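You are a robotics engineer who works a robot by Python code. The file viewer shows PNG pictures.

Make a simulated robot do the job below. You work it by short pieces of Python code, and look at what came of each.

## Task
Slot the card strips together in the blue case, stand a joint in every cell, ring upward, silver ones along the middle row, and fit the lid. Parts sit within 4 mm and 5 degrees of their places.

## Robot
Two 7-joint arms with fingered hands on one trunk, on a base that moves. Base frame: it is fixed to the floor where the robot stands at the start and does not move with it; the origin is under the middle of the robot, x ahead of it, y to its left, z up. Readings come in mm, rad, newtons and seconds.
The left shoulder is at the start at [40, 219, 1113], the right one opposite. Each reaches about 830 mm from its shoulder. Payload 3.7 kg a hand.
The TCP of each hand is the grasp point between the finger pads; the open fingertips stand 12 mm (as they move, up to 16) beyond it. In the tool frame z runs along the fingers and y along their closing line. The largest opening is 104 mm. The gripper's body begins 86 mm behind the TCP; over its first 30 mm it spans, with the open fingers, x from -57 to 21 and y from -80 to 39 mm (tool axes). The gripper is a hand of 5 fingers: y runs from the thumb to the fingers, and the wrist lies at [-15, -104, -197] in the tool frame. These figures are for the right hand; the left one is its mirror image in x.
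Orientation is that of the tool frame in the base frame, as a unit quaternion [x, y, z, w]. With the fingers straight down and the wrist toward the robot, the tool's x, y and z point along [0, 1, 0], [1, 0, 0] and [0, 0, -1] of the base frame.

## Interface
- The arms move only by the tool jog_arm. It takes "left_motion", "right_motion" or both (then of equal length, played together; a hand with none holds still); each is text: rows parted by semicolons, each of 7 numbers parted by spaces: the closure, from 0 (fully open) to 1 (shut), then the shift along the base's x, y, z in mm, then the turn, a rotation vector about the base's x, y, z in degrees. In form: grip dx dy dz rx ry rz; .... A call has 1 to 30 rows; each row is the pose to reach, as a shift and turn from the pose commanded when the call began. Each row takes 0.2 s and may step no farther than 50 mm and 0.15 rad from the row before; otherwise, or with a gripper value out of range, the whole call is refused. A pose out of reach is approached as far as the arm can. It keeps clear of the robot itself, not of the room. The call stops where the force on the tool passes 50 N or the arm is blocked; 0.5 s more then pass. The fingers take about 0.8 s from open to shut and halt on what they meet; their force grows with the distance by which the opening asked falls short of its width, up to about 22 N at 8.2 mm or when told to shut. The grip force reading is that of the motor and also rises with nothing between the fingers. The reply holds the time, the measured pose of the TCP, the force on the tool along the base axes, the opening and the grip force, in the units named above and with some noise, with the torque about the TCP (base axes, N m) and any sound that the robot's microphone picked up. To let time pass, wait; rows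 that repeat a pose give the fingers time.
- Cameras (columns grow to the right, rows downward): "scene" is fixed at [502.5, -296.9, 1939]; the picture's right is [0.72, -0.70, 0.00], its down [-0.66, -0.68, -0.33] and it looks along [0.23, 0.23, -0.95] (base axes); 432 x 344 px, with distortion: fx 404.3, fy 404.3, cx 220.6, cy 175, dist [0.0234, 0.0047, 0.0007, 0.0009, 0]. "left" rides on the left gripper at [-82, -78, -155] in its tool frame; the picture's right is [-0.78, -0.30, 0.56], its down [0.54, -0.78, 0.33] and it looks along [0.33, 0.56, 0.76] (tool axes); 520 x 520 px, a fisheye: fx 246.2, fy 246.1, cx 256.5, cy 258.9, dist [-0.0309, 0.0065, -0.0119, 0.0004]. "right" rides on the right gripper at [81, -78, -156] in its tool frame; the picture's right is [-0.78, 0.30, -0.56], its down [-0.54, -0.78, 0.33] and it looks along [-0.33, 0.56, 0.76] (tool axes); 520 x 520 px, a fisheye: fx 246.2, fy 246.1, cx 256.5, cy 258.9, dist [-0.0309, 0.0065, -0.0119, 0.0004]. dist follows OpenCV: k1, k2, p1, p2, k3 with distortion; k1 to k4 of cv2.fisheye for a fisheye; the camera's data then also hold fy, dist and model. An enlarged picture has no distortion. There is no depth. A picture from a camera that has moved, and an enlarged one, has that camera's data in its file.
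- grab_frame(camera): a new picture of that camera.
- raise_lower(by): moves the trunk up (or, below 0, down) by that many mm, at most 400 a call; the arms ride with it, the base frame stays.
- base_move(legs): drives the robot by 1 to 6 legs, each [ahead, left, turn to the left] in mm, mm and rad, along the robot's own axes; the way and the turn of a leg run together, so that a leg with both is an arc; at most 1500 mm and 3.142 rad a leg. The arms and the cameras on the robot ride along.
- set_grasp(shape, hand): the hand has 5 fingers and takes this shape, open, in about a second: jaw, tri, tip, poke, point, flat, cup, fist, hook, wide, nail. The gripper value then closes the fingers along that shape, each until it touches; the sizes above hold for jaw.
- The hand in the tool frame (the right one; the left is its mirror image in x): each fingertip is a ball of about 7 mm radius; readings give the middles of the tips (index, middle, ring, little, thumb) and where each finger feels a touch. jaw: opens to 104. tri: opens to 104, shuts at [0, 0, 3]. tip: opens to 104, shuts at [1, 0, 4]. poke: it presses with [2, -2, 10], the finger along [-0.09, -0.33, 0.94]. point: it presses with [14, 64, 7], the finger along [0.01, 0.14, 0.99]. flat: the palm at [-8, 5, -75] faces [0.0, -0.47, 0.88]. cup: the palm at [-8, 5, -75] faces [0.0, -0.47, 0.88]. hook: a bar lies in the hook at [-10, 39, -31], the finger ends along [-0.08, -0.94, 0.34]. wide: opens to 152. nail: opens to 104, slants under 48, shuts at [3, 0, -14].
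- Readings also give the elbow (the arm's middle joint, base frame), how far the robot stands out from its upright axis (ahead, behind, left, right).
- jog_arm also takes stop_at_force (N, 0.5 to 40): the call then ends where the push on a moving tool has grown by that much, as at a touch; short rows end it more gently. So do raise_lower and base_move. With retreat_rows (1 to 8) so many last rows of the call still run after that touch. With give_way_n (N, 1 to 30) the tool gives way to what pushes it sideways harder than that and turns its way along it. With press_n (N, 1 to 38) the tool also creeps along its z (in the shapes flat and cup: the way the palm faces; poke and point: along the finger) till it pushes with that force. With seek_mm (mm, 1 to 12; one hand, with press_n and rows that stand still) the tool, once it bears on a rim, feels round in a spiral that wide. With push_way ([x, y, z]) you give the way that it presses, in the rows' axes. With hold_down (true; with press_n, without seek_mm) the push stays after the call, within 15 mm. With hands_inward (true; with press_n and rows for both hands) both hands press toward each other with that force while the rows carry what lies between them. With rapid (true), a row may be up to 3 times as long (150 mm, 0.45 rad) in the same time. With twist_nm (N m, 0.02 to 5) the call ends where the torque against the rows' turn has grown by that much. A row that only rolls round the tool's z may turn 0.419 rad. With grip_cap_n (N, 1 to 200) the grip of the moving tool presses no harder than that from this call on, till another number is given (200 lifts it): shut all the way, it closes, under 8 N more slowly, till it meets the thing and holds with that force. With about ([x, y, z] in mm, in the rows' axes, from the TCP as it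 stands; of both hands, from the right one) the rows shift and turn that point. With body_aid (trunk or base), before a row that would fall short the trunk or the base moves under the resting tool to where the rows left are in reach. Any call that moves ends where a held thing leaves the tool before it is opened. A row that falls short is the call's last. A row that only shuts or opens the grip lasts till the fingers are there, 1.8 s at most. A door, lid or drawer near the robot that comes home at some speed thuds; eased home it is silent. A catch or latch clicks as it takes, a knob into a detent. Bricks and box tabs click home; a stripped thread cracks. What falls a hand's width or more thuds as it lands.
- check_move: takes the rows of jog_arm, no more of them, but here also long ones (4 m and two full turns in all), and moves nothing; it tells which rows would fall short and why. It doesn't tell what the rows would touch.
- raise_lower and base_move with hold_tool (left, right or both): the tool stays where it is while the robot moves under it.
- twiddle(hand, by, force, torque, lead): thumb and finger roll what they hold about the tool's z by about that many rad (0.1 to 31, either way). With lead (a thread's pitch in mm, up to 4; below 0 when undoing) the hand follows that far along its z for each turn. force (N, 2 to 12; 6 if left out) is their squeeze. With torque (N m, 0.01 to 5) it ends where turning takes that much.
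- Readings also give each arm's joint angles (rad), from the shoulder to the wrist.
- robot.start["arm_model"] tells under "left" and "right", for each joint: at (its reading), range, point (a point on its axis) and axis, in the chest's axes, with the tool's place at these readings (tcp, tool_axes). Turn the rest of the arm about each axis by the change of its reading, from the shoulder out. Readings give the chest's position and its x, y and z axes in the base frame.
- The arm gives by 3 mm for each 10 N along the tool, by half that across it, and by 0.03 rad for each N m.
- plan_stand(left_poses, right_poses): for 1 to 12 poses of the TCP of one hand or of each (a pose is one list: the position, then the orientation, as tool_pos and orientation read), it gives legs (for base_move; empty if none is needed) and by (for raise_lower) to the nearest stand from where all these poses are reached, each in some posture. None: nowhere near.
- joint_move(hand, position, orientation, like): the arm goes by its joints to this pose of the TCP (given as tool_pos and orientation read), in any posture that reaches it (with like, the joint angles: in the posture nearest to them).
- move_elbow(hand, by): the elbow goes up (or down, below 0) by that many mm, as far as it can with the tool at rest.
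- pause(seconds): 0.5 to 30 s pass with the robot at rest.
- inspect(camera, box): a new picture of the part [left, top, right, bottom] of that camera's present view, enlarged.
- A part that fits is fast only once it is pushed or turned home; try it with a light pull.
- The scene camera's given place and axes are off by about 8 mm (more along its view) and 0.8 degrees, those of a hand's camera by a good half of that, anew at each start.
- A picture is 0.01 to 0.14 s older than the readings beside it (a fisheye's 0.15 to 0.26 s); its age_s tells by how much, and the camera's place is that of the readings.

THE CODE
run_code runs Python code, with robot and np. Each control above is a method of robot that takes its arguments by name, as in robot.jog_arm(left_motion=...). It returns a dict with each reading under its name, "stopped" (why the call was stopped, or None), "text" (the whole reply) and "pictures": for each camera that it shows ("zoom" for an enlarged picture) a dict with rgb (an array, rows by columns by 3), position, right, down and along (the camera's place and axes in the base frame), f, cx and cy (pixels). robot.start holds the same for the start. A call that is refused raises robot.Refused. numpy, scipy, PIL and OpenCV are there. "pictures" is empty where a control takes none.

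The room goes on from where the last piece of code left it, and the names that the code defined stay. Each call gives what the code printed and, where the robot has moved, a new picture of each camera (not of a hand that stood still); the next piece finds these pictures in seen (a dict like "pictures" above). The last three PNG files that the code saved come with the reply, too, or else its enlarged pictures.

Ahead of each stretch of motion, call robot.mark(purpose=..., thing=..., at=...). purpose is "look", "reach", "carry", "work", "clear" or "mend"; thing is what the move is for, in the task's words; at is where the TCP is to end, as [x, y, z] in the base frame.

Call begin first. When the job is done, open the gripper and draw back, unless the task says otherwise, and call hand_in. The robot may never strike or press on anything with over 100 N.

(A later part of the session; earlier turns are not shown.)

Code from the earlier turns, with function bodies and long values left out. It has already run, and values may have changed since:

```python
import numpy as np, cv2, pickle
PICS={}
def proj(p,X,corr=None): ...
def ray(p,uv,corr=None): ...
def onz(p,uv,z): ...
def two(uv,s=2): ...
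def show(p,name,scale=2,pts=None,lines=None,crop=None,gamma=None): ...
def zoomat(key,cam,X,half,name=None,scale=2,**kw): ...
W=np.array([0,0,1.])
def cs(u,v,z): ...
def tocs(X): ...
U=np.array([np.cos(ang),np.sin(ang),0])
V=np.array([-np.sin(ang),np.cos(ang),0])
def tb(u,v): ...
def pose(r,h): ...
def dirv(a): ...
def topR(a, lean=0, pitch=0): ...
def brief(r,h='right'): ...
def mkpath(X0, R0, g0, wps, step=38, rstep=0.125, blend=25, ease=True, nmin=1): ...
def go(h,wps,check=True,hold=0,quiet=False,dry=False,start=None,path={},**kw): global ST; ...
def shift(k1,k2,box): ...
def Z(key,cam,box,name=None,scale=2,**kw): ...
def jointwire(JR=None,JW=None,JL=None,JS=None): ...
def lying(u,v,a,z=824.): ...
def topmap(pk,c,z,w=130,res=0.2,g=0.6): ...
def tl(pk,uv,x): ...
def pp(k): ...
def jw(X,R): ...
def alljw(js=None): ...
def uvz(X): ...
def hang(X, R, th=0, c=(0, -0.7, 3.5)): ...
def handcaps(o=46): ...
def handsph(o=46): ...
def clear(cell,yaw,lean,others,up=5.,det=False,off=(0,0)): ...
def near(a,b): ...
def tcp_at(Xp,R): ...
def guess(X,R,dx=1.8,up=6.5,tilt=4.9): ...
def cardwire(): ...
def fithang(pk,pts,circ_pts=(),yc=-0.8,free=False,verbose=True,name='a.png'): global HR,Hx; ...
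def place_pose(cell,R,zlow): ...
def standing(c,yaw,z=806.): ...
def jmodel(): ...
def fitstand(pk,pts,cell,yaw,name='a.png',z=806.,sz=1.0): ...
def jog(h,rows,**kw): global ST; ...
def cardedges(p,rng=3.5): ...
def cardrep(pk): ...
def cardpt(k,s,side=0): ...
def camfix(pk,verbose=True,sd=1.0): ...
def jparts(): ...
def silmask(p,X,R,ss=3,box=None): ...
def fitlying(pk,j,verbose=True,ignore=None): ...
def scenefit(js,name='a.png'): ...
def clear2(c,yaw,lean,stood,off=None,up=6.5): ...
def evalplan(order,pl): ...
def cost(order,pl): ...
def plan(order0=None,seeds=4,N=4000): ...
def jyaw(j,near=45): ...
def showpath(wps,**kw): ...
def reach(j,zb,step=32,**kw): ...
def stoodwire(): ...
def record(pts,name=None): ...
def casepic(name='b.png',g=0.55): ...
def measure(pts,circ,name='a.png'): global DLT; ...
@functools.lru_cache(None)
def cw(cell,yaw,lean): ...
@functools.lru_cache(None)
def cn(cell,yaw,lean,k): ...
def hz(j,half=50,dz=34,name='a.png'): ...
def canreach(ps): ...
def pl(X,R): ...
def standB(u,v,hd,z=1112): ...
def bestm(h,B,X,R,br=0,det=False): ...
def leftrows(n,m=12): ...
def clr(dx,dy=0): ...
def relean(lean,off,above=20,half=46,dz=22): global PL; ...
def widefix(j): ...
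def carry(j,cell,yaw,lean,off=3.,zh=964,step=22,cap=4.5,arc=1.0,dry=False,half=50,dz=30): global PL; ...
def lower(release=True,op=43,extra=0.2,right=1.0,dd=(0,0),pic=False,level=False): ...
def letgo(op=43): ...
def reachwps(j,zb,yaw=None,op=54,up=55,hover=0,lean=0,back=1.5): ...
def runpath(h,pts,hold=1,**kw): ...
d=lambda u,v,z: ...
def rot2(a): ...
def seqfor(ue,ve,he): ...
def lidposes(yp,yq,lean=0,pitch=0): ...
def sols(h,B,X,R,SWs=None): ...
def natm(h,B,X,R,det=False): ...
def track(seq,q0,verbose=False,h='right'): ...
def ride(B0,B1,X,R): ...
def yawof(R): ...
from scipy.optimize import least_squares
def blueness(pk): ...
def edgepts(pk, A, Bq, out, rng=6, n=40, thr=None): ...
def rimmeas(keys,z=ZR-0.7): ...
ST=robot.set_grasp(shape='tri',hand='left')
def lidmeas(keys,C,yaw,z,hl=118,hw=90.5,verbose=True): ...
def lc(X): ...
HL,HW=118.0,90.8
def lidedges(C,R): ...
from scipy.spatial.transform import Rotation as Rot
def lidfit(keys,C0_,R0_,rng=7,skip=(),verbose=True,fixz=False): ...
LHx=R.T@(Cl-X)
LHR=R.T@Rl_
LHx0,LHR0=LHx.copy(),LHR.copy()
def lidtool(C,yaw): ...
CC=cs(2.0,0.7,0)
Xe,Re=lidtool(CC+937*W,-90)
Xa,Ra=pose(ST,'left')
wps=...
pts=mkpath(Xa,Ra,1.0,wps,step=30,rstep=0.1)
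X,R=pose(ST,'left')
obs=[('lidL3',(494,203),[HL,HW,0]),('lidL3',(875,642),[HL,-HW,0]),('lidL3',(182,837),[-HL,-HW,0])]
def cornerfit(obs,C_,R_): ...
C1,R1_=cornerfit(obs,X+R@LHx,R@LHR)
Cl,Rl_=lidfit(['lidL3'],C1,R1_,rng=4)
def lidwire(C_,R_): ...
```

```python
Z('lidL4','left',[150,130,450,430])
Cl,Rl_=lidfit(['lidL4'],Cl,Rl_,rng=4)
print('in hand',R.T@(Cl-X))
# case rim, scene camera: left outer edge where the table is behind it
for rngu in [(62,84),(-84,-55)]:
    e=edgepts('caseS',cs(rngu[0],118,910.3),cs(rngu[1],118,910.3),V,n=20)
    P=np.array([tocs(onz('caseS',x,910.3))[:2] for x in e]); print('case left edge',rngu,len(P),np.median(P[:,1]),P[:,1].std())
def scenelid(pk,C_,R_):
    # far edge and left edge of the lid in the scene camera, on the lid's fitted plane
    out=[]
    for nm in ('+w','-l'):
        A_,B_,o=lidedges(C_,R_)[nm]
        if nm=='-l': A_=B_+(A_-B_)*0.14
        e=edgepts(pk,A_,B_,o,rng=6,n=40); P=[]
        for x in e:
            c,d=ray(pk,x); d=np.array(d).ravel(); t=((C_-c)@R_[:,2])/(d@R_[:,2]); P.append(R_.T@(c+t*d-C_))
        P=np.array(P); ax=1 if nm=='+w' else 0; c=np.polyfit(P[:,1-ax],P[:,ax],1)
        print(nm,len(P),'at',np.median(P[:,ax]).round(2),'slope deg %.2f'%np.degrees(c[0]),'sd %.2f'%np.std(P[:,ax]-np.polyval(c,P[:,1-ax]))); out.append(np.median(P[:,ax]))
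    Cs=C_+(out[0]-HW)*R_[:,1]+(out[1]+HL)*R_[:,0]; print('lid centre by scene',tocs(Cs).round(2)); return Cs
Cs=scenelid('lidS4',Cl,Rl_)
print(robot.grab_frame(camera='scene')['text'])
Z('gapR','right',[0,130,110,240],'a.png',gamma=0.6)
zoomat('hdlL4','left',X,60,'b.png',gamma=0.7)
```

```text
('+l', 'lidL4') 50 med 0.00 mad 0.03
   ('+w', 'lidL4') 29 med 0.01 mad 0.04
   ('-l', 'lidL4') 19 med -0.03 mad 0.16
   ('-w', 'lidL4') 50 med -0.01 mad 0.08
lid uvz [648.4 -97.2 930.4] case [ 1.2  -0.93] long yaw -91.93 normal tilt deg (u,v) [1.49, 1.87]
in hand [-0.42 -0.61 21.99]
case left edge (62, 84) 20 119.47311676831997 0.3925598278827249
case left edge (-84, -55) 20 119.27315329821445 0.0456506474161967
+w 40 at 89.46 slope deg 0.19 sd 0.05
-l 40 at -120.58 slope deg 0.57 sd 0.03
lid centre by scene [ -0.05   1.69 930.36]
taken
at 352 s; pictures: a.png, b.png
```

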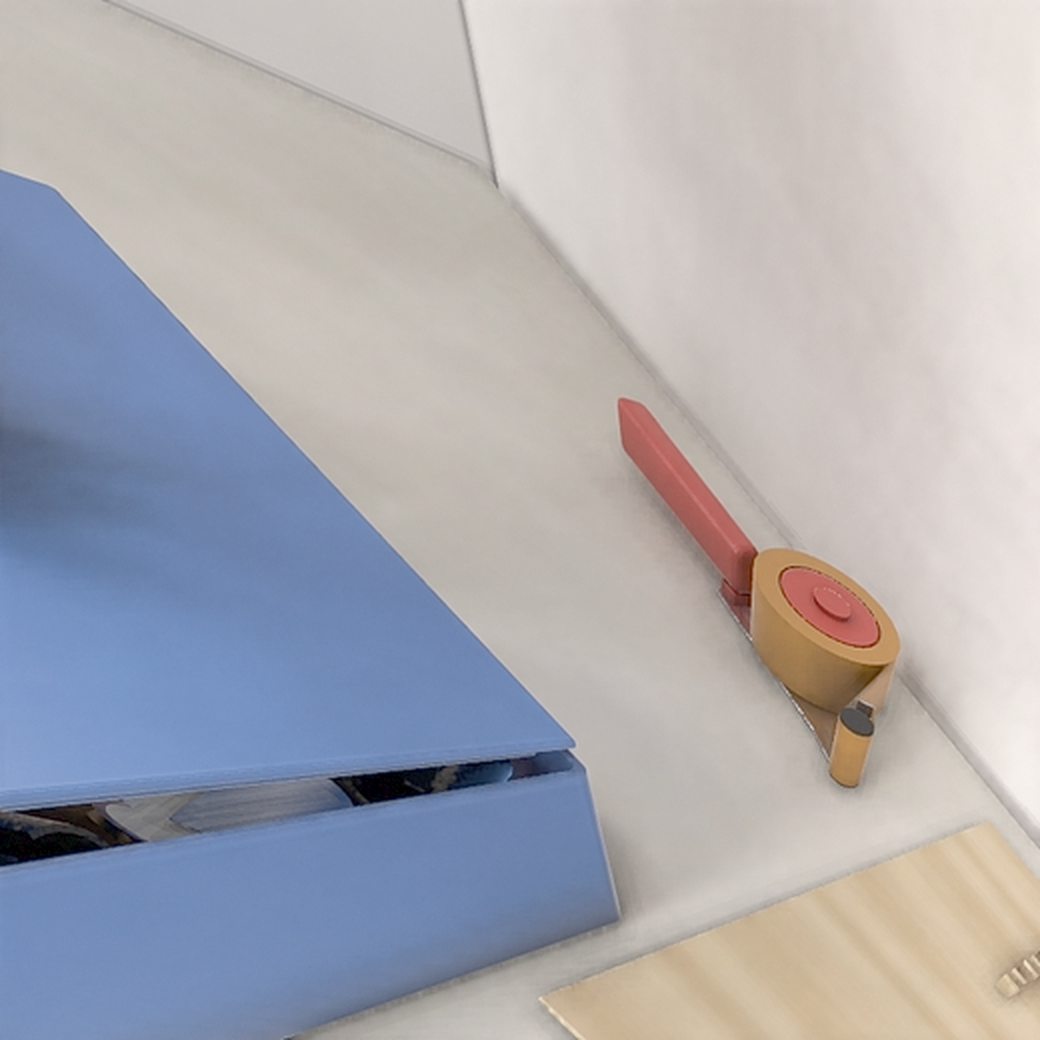

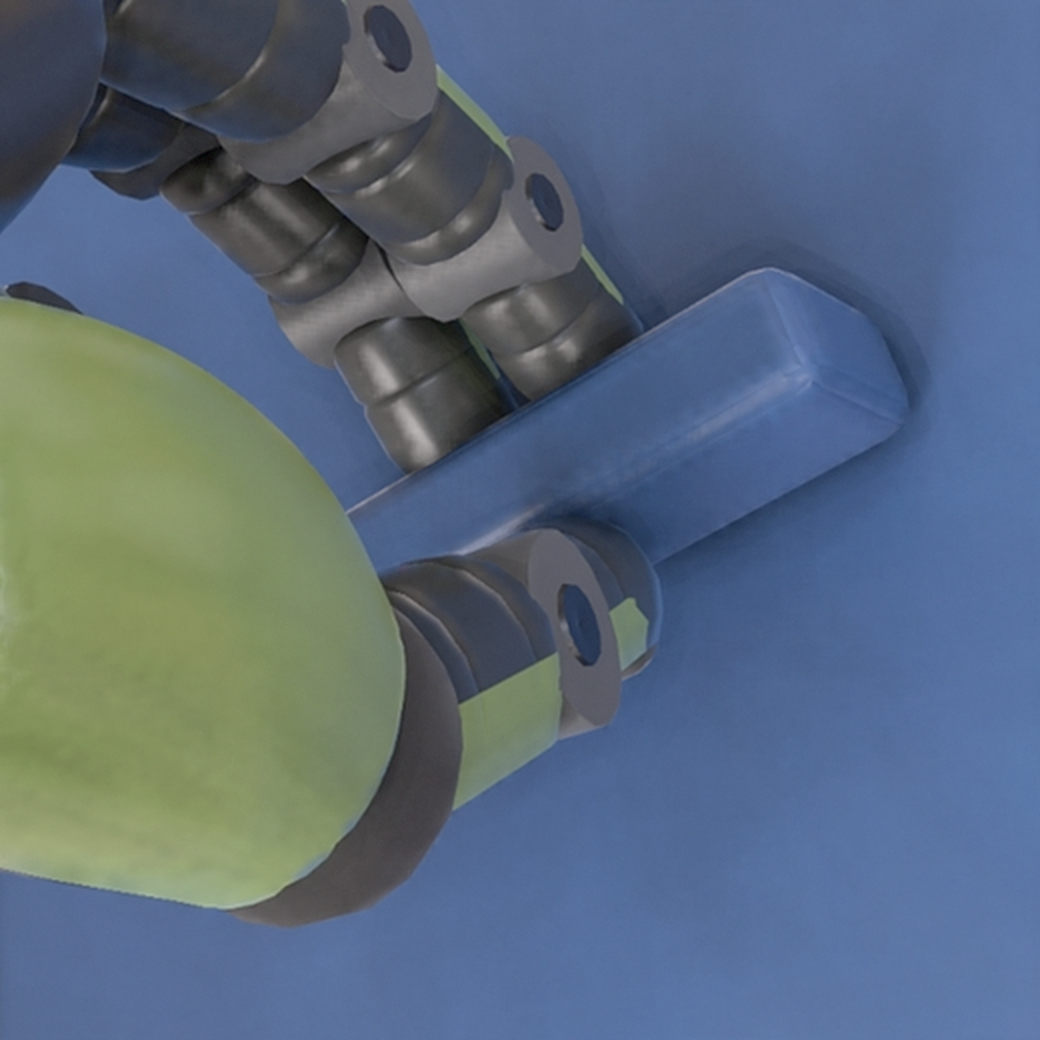

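```python
print('right cam at',tocs(np.array(PICS['gapR']['position'])))
A_,B_,o=lidedges(Cl,Rl_)['+w']; e=edgepts('gapR',A_,B_,o,rng=6,n=40); P=[]
for x in e:
    c,d=ray('gapR',x); d=np.array(d).ravel(); t=((Cl-c)@Rl_[:,2])/(d@Rl_[:,2]); P.append(Rl_.T@(c+t*d-Cl))
P=np.array(P); print('lid far edge vs fit',np.median(P[:,1])-HW,np.degrees(np.polyfit(P[:,0],P[:,1],1)[0]))
# case far-right vertical edge in that picture
for uv in [(596,810),(606,855),(616,900)]:
    c,d=ray('gapR',two(uv)); d=np.array(d).ravel(); t=((cs(0,-115,0)-c)@V)/(d@V); print('case edge',tocs(c+t*d))
for uv in [(572,743),(575,749)]:
    c,d=ray('gapR',two(uv)); d=np.array(d).ravel(); t=((cs(0,-120.5,0)-c)@V)/(d@V); print('lid corner',tocs(c+t*d))
for uv in [(300,822),(100,853),(560,778)]:
    c,d=ray('gapR',two(uv)); d=np.array(d).ravel(); t=((cs(0,-113.5,0)-c)@V)/(d@V); print('rim inner right',tocs(c+t*d))
for uv in [(300,776),(100,797),(560,751)]:
    c,d=ray('gapR',two(uv)); d=np.array(d).ravel(); t=((cs(0,-118,0)-c)@V)/(d@V); print('lid lower right edge',tocs(c+t*d))
Z('gapR2','right',[40,195,75,230],'a.png',gamma=0.6)
zoomat('gapS','scene',cs(-80,-110,915),18,'b.png',gamma=0.6)
```

```text
right cam at [ -23.59 -325.27 1157.89]
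lid far edge vs fit -2.9196613574202814 0.14952862024240002
case edge [  89.96 -115.    887.73]
case edge [  89.53 -115.    856.96]
case edge [  89.01 -115.    819.53]
lid corner [  84.54 -120.5   931.15]
lid corner [  85.03 -120.5   928.2 ]
rim inner right [   6.04 -113.5   908.1 ]
rim inner right [ -31.72 -113.5   909.41]
rim inner right [  80.5  -113.5   907.41]
lid lower right edge [  12.7  -118.    930.25]
lid lower right edge [ -22.05 -118.    932.1 ]
lid lower right edge [  81.04 -118.    925.56]
at 352 s; pictures: a.png, b.png
```

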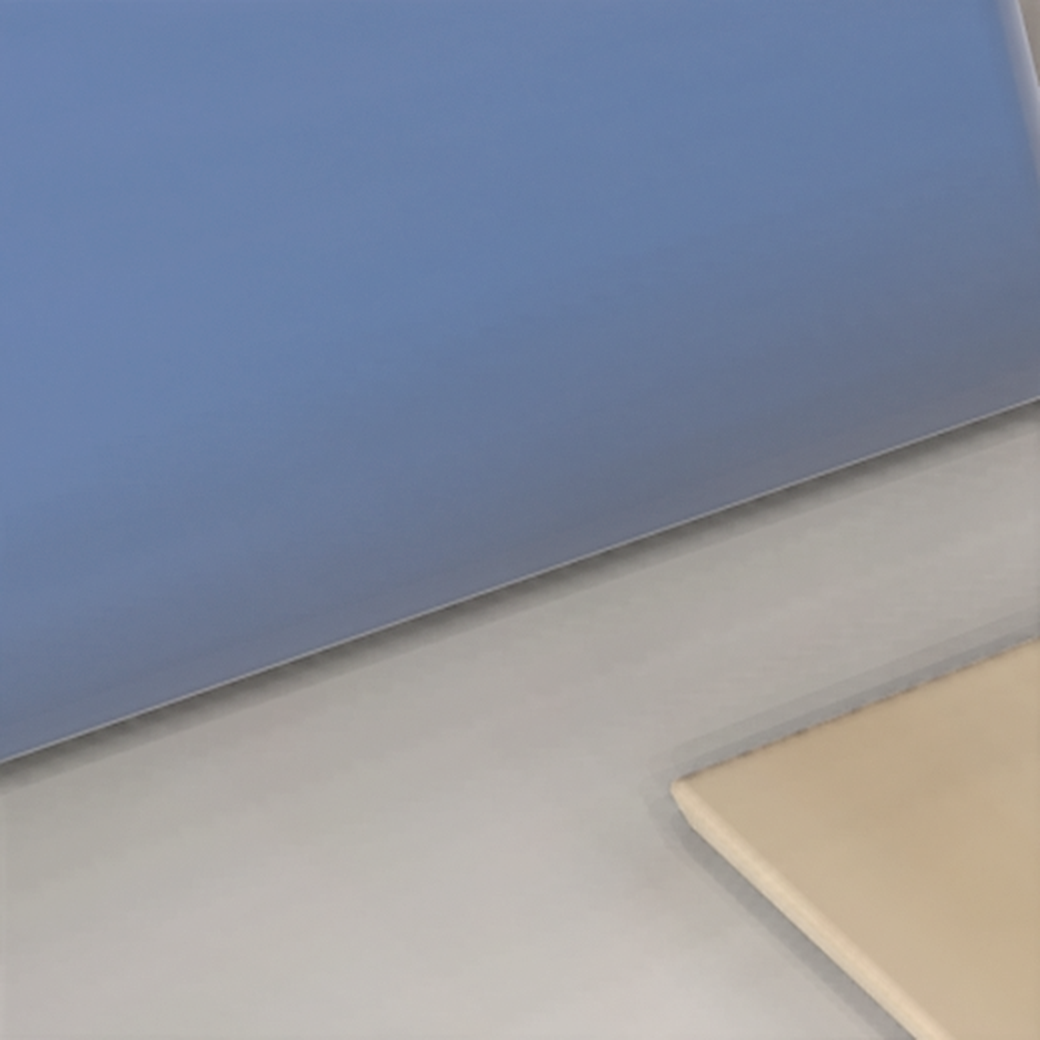

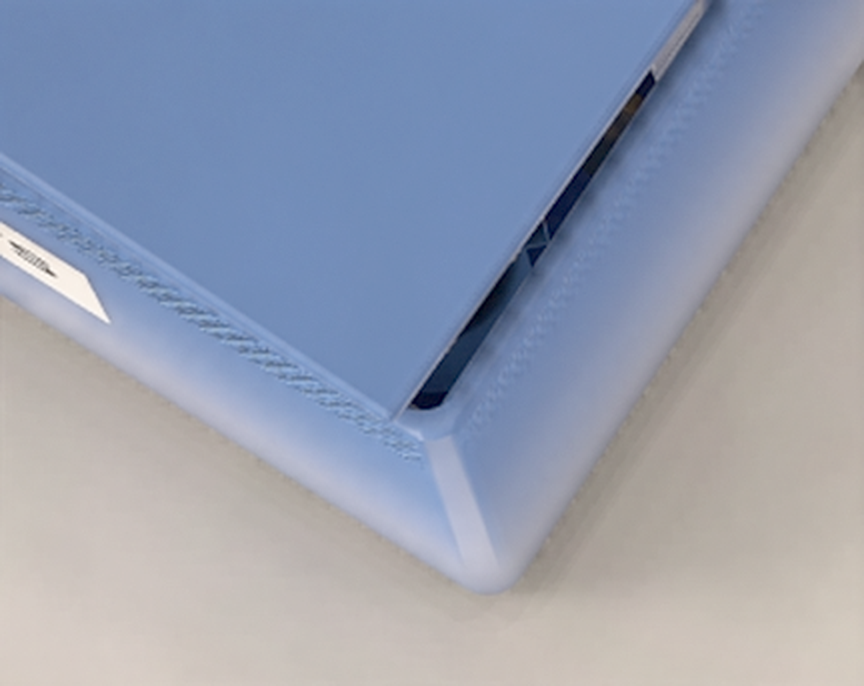

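```python
X,R=pose(ST,'left')
Rt=np.c_[dirv(-90.15),dirv(-0.15),W]; rv=Rot.from_matrix(Rt@Rl_.T).as_rotvec(); print(np.degrees(rv))
rows=[]
for f,dz in [(0.5,-1),(1,-3.5),(1,-6),(1,-8.5),(1,-11),(1,-13.5),(1,-16),(1,-18),(1,-20)]:
    Rr=Rot.from_rotvec(rv*f).as_matrix(); Cn=Cl+f*0.7*U+dz*W; Xn=Cn+Rr@(X-Cl)
    rows.append([1.0,*(Xn-X),*np.degrees(rv*f)])
print(np.round(rows,2))
robot.mark(purpose='carry',thing='lid',at=[float(v) for v in Xn+3*W])
ST=robot.jog_arm(left_motion=';'.join(' '.join('%.3f'%v for v in r) for r in rows),stop_at_force=3.5); brief(ST,'left')
Z('lidL5','left',[150,130,450,430])
X5,R5=pose(ST,'left'); Cl5,Rl5=lidfit(['lidL5'],X5+R5@(R.T@(Cl-X)),R5@R.T@Rl_,rng=7)
print('in hand',R5.T@(Cl5-X5))
zoomat('lidS5','scene',cs(0,0,900),66,'b.png',gamma=0.7)
Cs=scenelid('lidS5',Cl5,Rl5)
Z('gapR5','right',[0,130,110,240],'a.png',gamma=0.6)
```

```text
[ 2.18 -0.96  1.8 ]
[[  1.     0.15  -0.33  -0.99   1.09  -0.48   0.9 ]
 [  1.     0.3   -0.66  -3.49   2.18  -0.96   1.8 ]
 [  1.     0.3   -0.66  -5.99   2.18  -0.96   1.8 ]
 [  1.     0.3   -0.66  -8.49   2.18  -0.96   1.8 ]
 [  1.     0.3   -0.66 -10.99   2.18  -0.96   1.8 ]
 [  1.     0.3   -0.66 -13.49   2.18  -0.96   1.8 ]
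 [  1.     0.3   -0.66 -15.99   2.18  -0.96   1.8 ]
 [  1.     0.3   -0.66 -17.99   2.18  -0.96   1.8 ]
 [  1.     0.3   -0.66 -19.99   2.18  -0.96   1.8 ]]
t 354.2 stopped stopped in row 9 (left hand): the force on the tool changed by as much as was asked; the commanded pose now lies on the row's line, as far along as the tool got | tcp uvz [649.28 -96.15 937.7 ] case [2.12 0.11] yaw 1.2 z-axis [0.023, 0.026, -0.999] | F [-0.4, 0.0, -1.4] M [0.01, 0.03, -0.05] open 7.2 gf 19.7
   q [1.82, 0.73, -1.73, 2.28, 1.12, -1.76, 1.97] elbow [ 635.  186. 1164.] chest z 1105.2 tips [[-7.9, 10.4, 4.1], [7.5, 11.0, 3.9], [24.4, -4.3, -66.1], [36.8, -6.4, -70.0], [-0.2, -13.0, 3.1]]
   > left_touch: [[-7.9, 5.8, 3.1], [7.0, 6.0, 3.1], -, -, [-0.5, -8.2, 2.9]]
   > left joints allow a turn about the tool's z of: [4.538, -1.222]
   > stopped in row 9 (left hand): the force on the tool changed by as much as was asked; the commanded pose now lies on the row's line, as far along as the tool got
   ('+l', 'lidL5') 50 med 0.03 mad 0.10
   ('+w', 'lidL5') 29 med 0.01 mad 0.04
   ('-l', 'lidL5') 18 med 0.01 mad 0.11
   ('-w', 'lidL5') 50 med -0.00 mad 0.04
lid uvz [648.8 -96.  916.1] case [1.66 0.26] long yaw -90.18 normal tilt deg (u,v) [-0.01, 0.08]
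in hand [-0.39 -0.96 21.63]
+w 40 at 89.22 slope deg 0.24 sd 0.04
-l 40 at -119.58 slope deg -0.19 sd 0.09
lid centre by scene [  0.08   1.84 916.05]
at 354 s; pictures: scene, left, b.png, a.png
```

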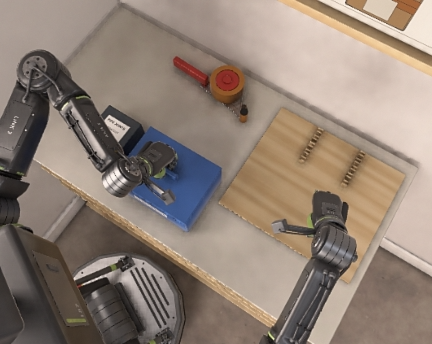

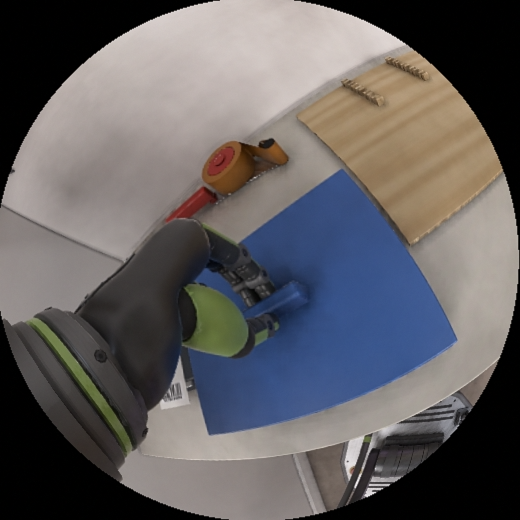

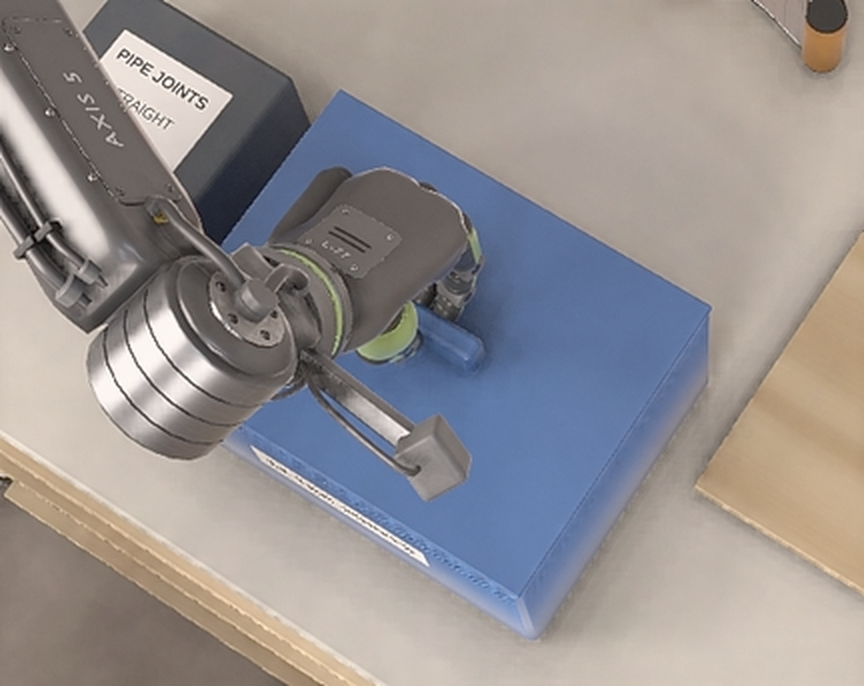

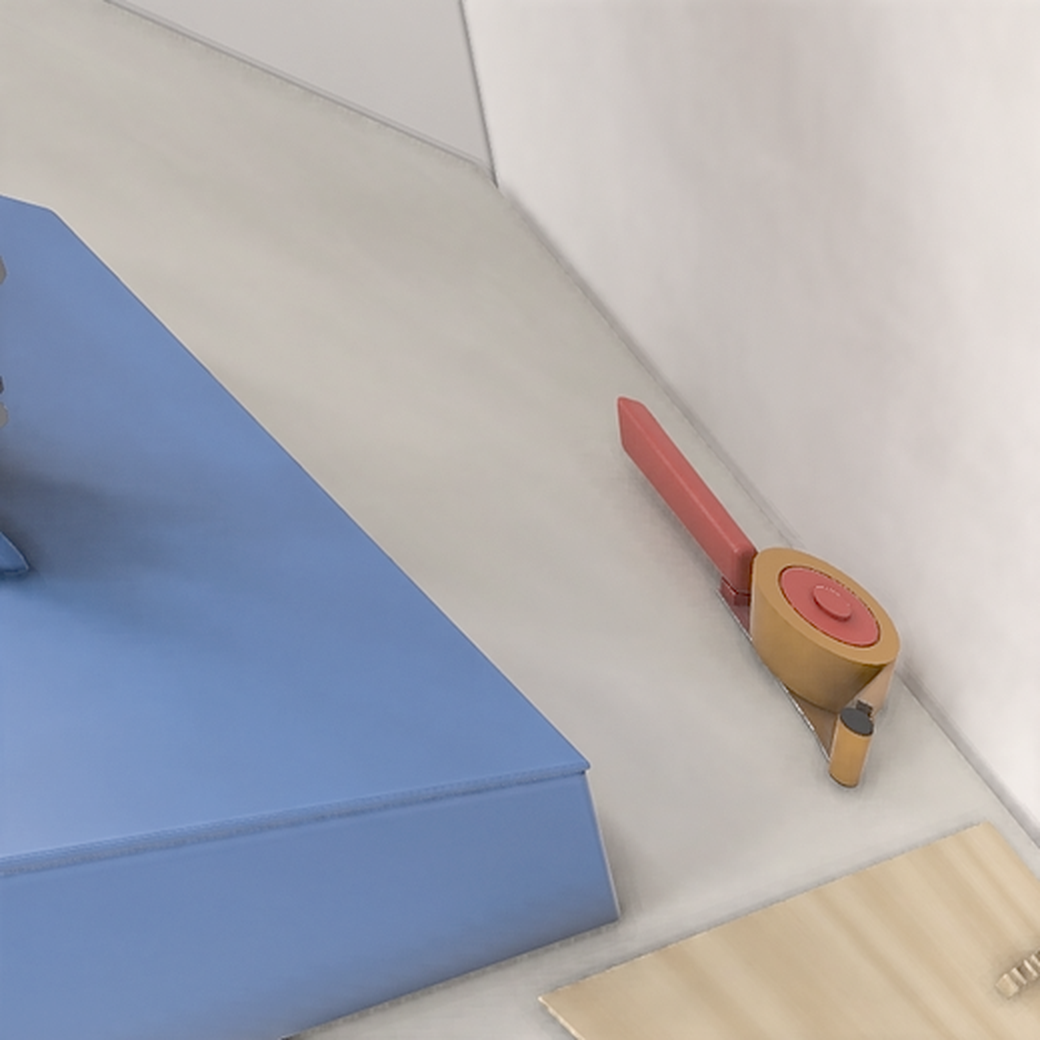

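```python
Z('seamR1','right',[25,170,65,210],'a.png',gamma=0.7)
zoomat('seamS1','scene',cs(-80,-110,905),18,'b.png',gamma=0.7)
print(shift('caseS','lidS5',[560,380,720,640]) if False else '')
```

```text
at 354 s; pictures: a.png, b.png
```

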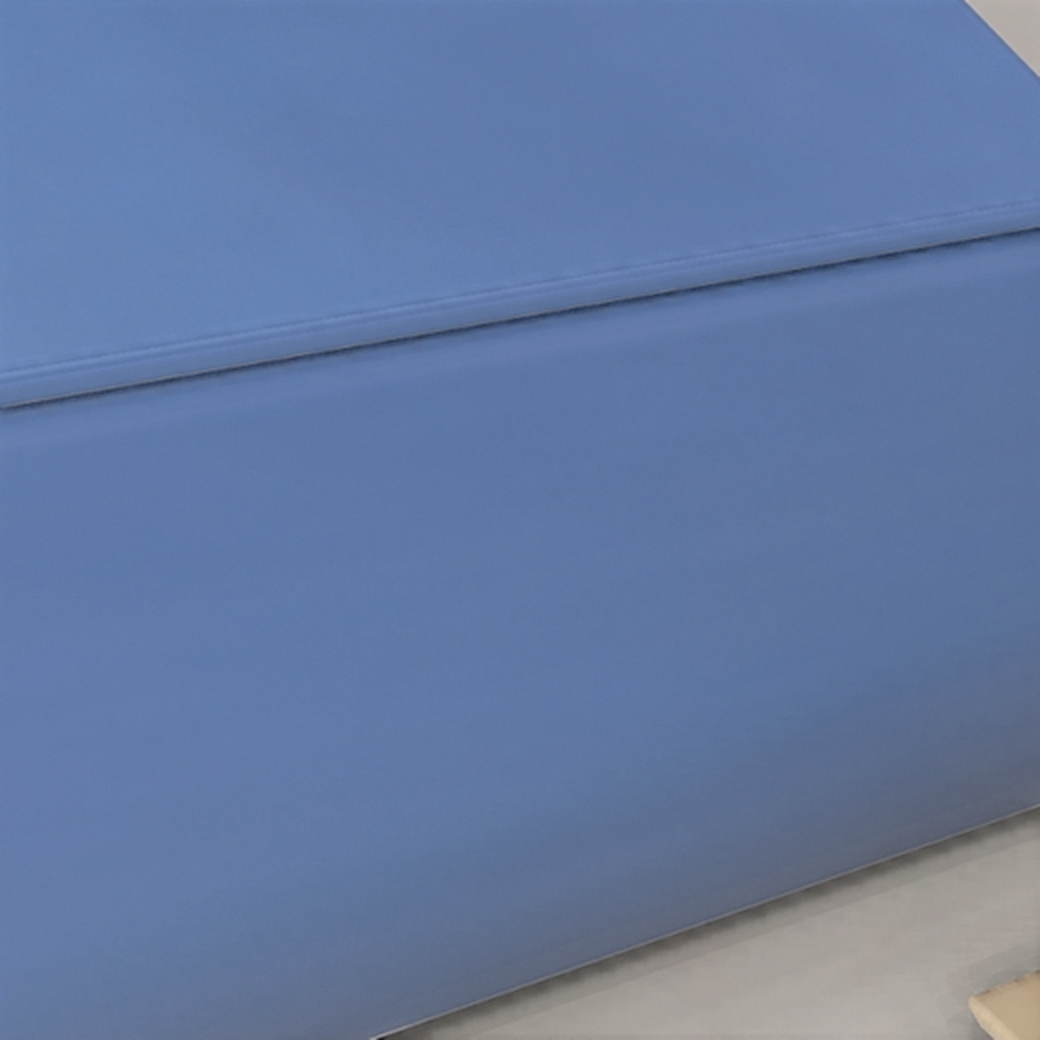

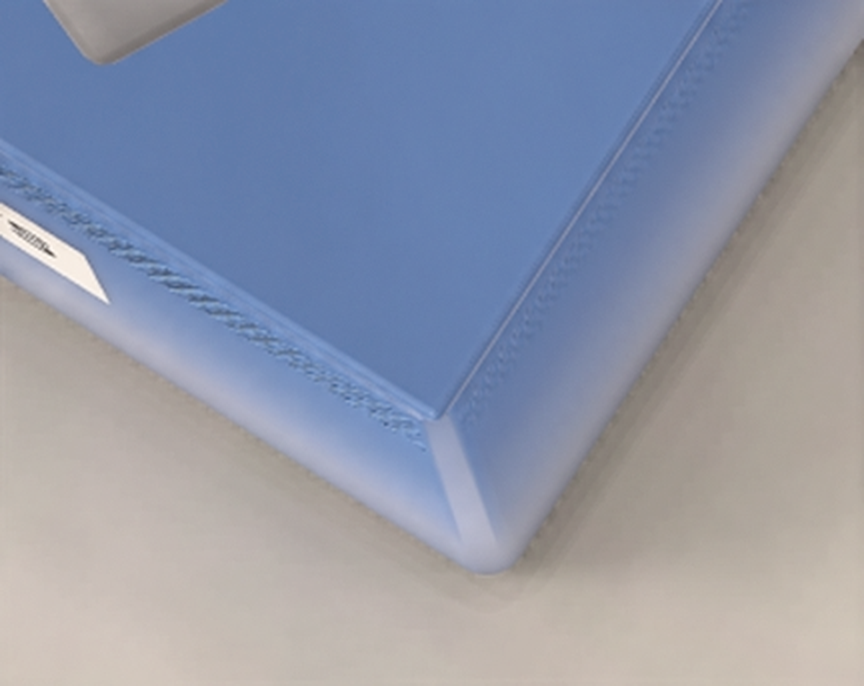

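```python
X5,R5=pose(ST,'left')
robot.mark(purpose='work',thing='lid',at=[float(v) for v in X5-2*W])
ST=robot.jog_arm(left_motion=';'.join(['1 0 0 0 0 0 0']*6),press_n=15); brief(ST,'left')
Z('lidL6','left',[150,130,450,430])
X6,R6=pose(ST,'left'); Cl6,Rl6=lidfit(['lidL6'],Cl5,Rl5,rng=7)
print('in hand',R6.T@(Cl6-X6))
zoomat('lidS6','scene',cs(0,0,900),66,'b.png',gamma=0.7)
Cs=scenelid('lidS6',Cl5,Rl5)
Z('seamR2','right',[25,170,65,210],'a.png',gamma=0.7)
```

```text
t 355.9 stopped None | tcp uvz [648.58 -97.32 935.5 ] case [ 1.42 -1.06] yaw 1.9 z-axis [0.028, 0.025, -0.999] | F [-3.2, 1.1, 12.7] M [-0.02, 0.07, -0.03] open 8.3 gf 19.9
   q [1.81, 0.73, -1.73, 2.27, 1.1, -1.76, 1.98] elbow [ 638.  186. 1164.] chest z 1104.2 tips [[-9.8, 10.4, 3.3], [10.0, 10.2, 2.8], [24.4, -4.3, -66.1], [36.8, -6.4, -70.0], [-0.7, -12.5, 2.6]]
   > left_mean force: [-2.4, 0.71, 11.73]
   > left_touch: [[-9.3, 6.4, 2.9], [9.8, 6.1, 2.6], -, -, [0.1, -7.8, 3.5]]
   > right_mean force: [0.13, 0.05, -0.02]
   > left joints allow a turn about the tool's z of: [4.712, -1.222]
   ('+l', 'lidL6') 50 med 0.01 mad 0.09
   ('+w', 'lidL6') 29 med 0.01 mad 0.04
   ('-l', 'lidL6') 17 med 0.00 mad 0.17
   ('-w', 'lidL6') 50 med 0.01 mad 0.07
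lid uvz [648.1 -96.9 915.3] case [ 0.93 -0.64] long yaw -90.14 normal tilt deg (u,v) [-0.05, 0.03]
in hand [-0.06 -1.06 20.22]
+w 40 at 89.24 slope deg 0.24 sd 0.05
-l 40 at -119.53 slope deg 0.31 sd 0.10
lid centre by scene [  0.1    1.79 916.05]
at 356 s; pictures: scene, b.png, a.png
```

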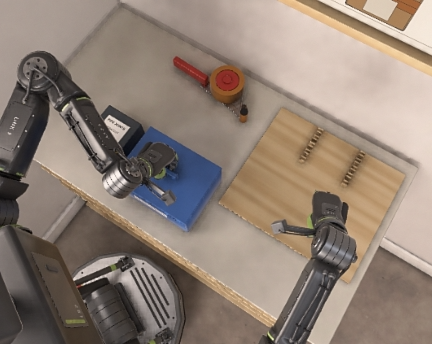

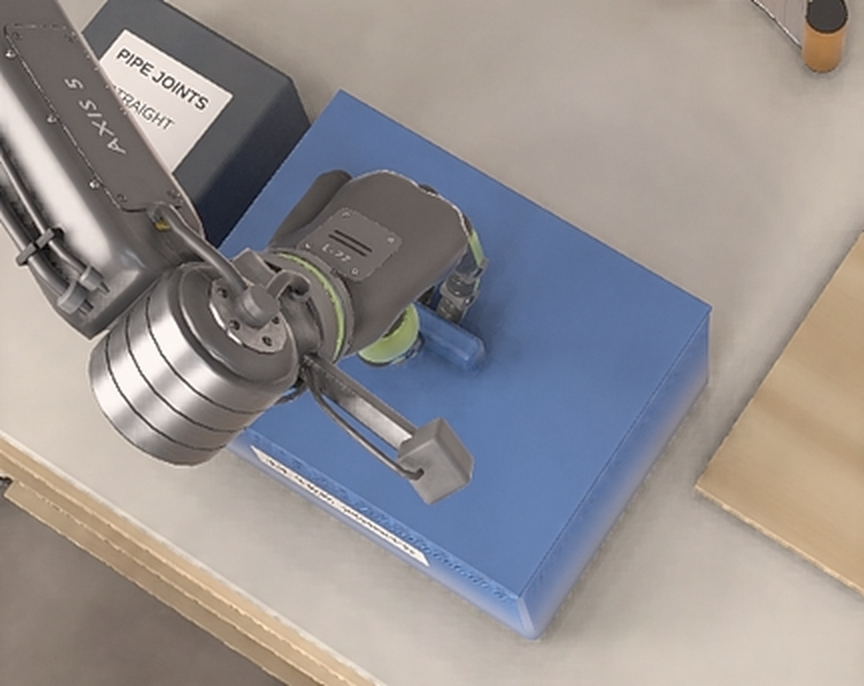

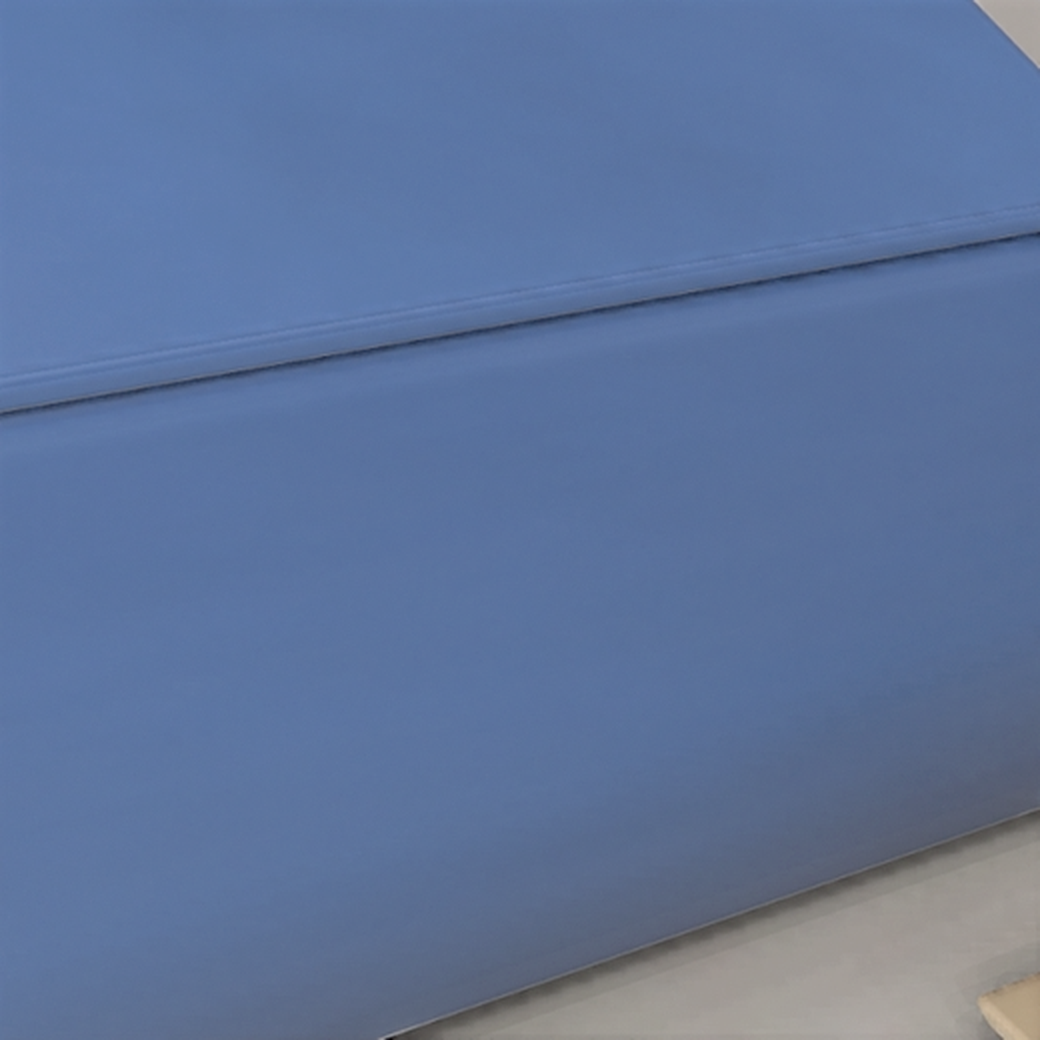

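```python
robot.mark(purpose='work',thing='lid',at=[float(v) for v in X6-W])
ST=robot.jog_arm(left_motion=';'.join(['1 0 0 0 0 0 0']*6),press_n=28); brief(ST,'left')
Z('lidL7','left',[150,130,450,430])
X7,R7=pose(ST,'left'); Cl7,Rl7=lidfit(['lidL7'],Cl6,Rl6,rng=7,verbose=False)
print('in hand',R7.T@(Cl7-X7),uvz(Cl7))
zoomat('lidS7','scene',cs(0,0,900),66,'b.png',gamma=0.7)
Cs=scenelid('lidS7',Cl5,Rl5)
Z('seamR3','right',[25,170,65,210],'a.png',gamma=0.7)
```

```text
t 357.3 stopped None | tcp uvz [650.45 -96.85 931.4 ] case [ 3.28 -0.59] yaw 2.0 z-axis [0.034, 0.022, -0.999] | F [-3.3, 0.7, 22.0] M [0.01, 0.03, 0.0] open 8.5 gf 19.8
   q [1.8, 0.73, -1.74, 2.27, 1.08, -1.76, 1.99] elbow [ 637.  182. 1157.] chest z 1104.2 tips [[-9.8, 10.4, 3.3], [10.1, 10.4, 2.5], [24.4, -4.3, -66.1], [36.8, -6.4, -70.0], [0.6, -13.5, 2.9]]
   > left_mean force: [-3.33, 0.82, 21.04]
   > left_touch: [[-7.3, 5.9, 3.1], [10.1, 5.6, 3.3], -, -, [1.4, -8.2, 3.2]]
   > right_mean force: [0.23, 0.22, 0.18]
   > left joints allow a turn about the tool's z of: [4.712, -1.222]
in hand [ 1.06 -1.41 16.05] [649.5 -95.5 915.3]
+w 40 at 89.24 slope deg 0.23 sd 0.05
-l 40 at -119.54 slope deg 0.05 sd 0.10
lid centre by scene [  0.1    1.8  916.05]
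at 357 s; pictures: scene, left, b.png, a.png
```

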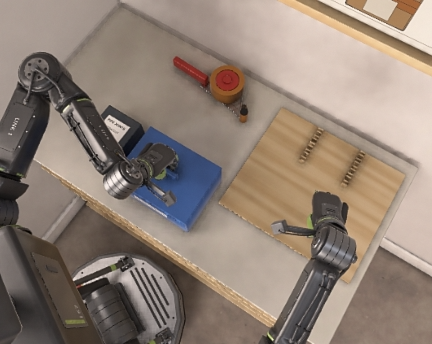

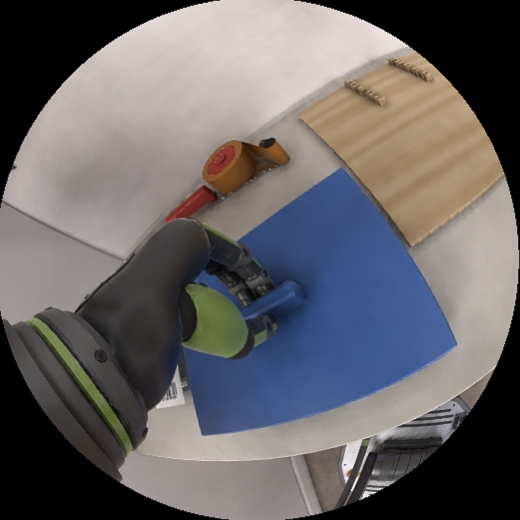

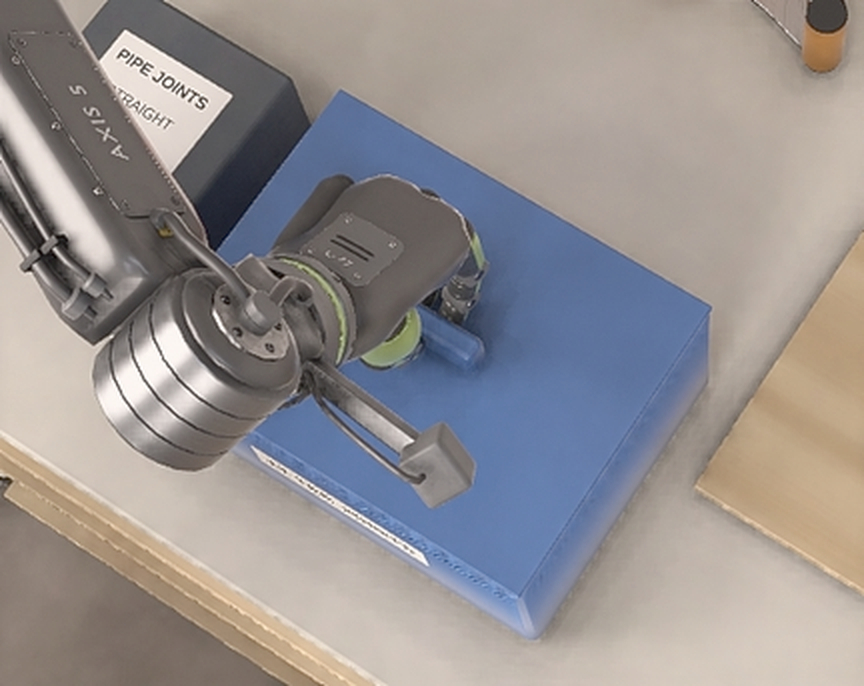

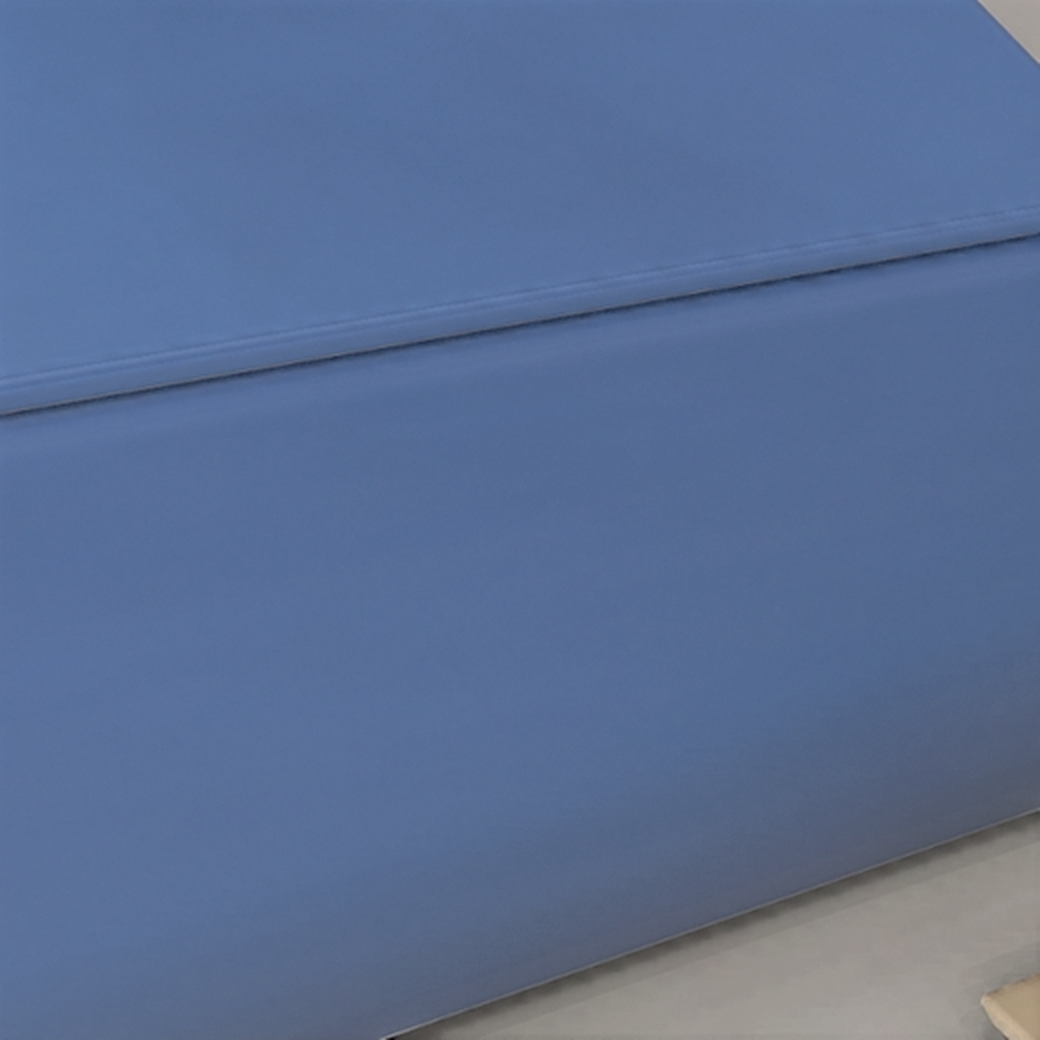

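```python
robot.mark(purpose='work',thing='lid',at=[float(v) for v in X7+2.5*W])
ST=robot.jog_arm(left_motion=';'.join('1 0 0 %.1f 0 0 0'%z for z in (3.5,6.5,8,9,9,9))); brief(ST,'left')
Z('lidL8','left',[150,130,450,430])
X8,R8=pose(ST,'left'); Cl8,Rl8=lidfit(['lidL8'],Cl7,Rl7,rng=7)
print('in hand',R8.T@(Cl8-X8),uvz(Cl8))
zoomat('lidS8','scene',cs(0,0,900),66,'b.png',gamma=0.7)
Cs=scenelid('lidS8',Cl5,Rl5)
Z('seamR4','right',[25,170,65,210],'a.png',gamma=0.7)
```

```text
t 358.6 stopped None | tcp uvz [650.18 -97.51 932.2 ] case [ 3.02 -1.25] yaw 1.9 z-axis [0.03, 0.027, -0.999] | F [-1.5, -1.1, 7.4] M [0.02, 0.01, 0.03] open 8.2 gf 19.9
   q [1.8, 0.73, -1.74, 2.27, 1.09, -1.77, 1.98] elbow [ 635.  185. 1160.] chest z 1104.1 tips [[-9.8, 10.4, 3.3], [10.4, 11.3, 3.4], [24.4, -4.3, -66.1], [36.8, -6.4, -70.0], [0.6, -13.5, 2.9]]
   > left_mean force: [-1.74, -1.16, 7.41]
   > left_touch: [[-9.2, 5.4, 2.5], [10.4, 6.4, 3.3], -, -, [1.6, -7.7, 2.3]]
   > right_mean force: [-0.14, 0.04, 0.04]
   > left joints allow a turn about the tool's z of: [4.712, -1.222]
   ('+l', 'lidL8') 50 med -0.00 mad 0.08
   ('+w', 'lidL8') 28 med 0.00 mad 0.03
   ('-l', 'lidL8') 19 med -0.01 mad 0.13
   ('-w', 'lidL8') 50 med 0.01 mad 0.07
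lid uvz [649.4 -96.2 915.8] case [2.22 0.08] long yaw -90.14 normal tilt deg (u,v) [-0.14, 0.01]
in hand [ 0.93 -1.26 16.37] [649.4 -96.2 915.8]
+w 40 at 89.24 slope deg 0.24 sd 0.05
-l 40 at -119.56 slope deg 0.22 sd 0.11
lid centre by scene [  0.1    1.82 916.05]
at 359 s; pictures: scene, b.png, a.png
```

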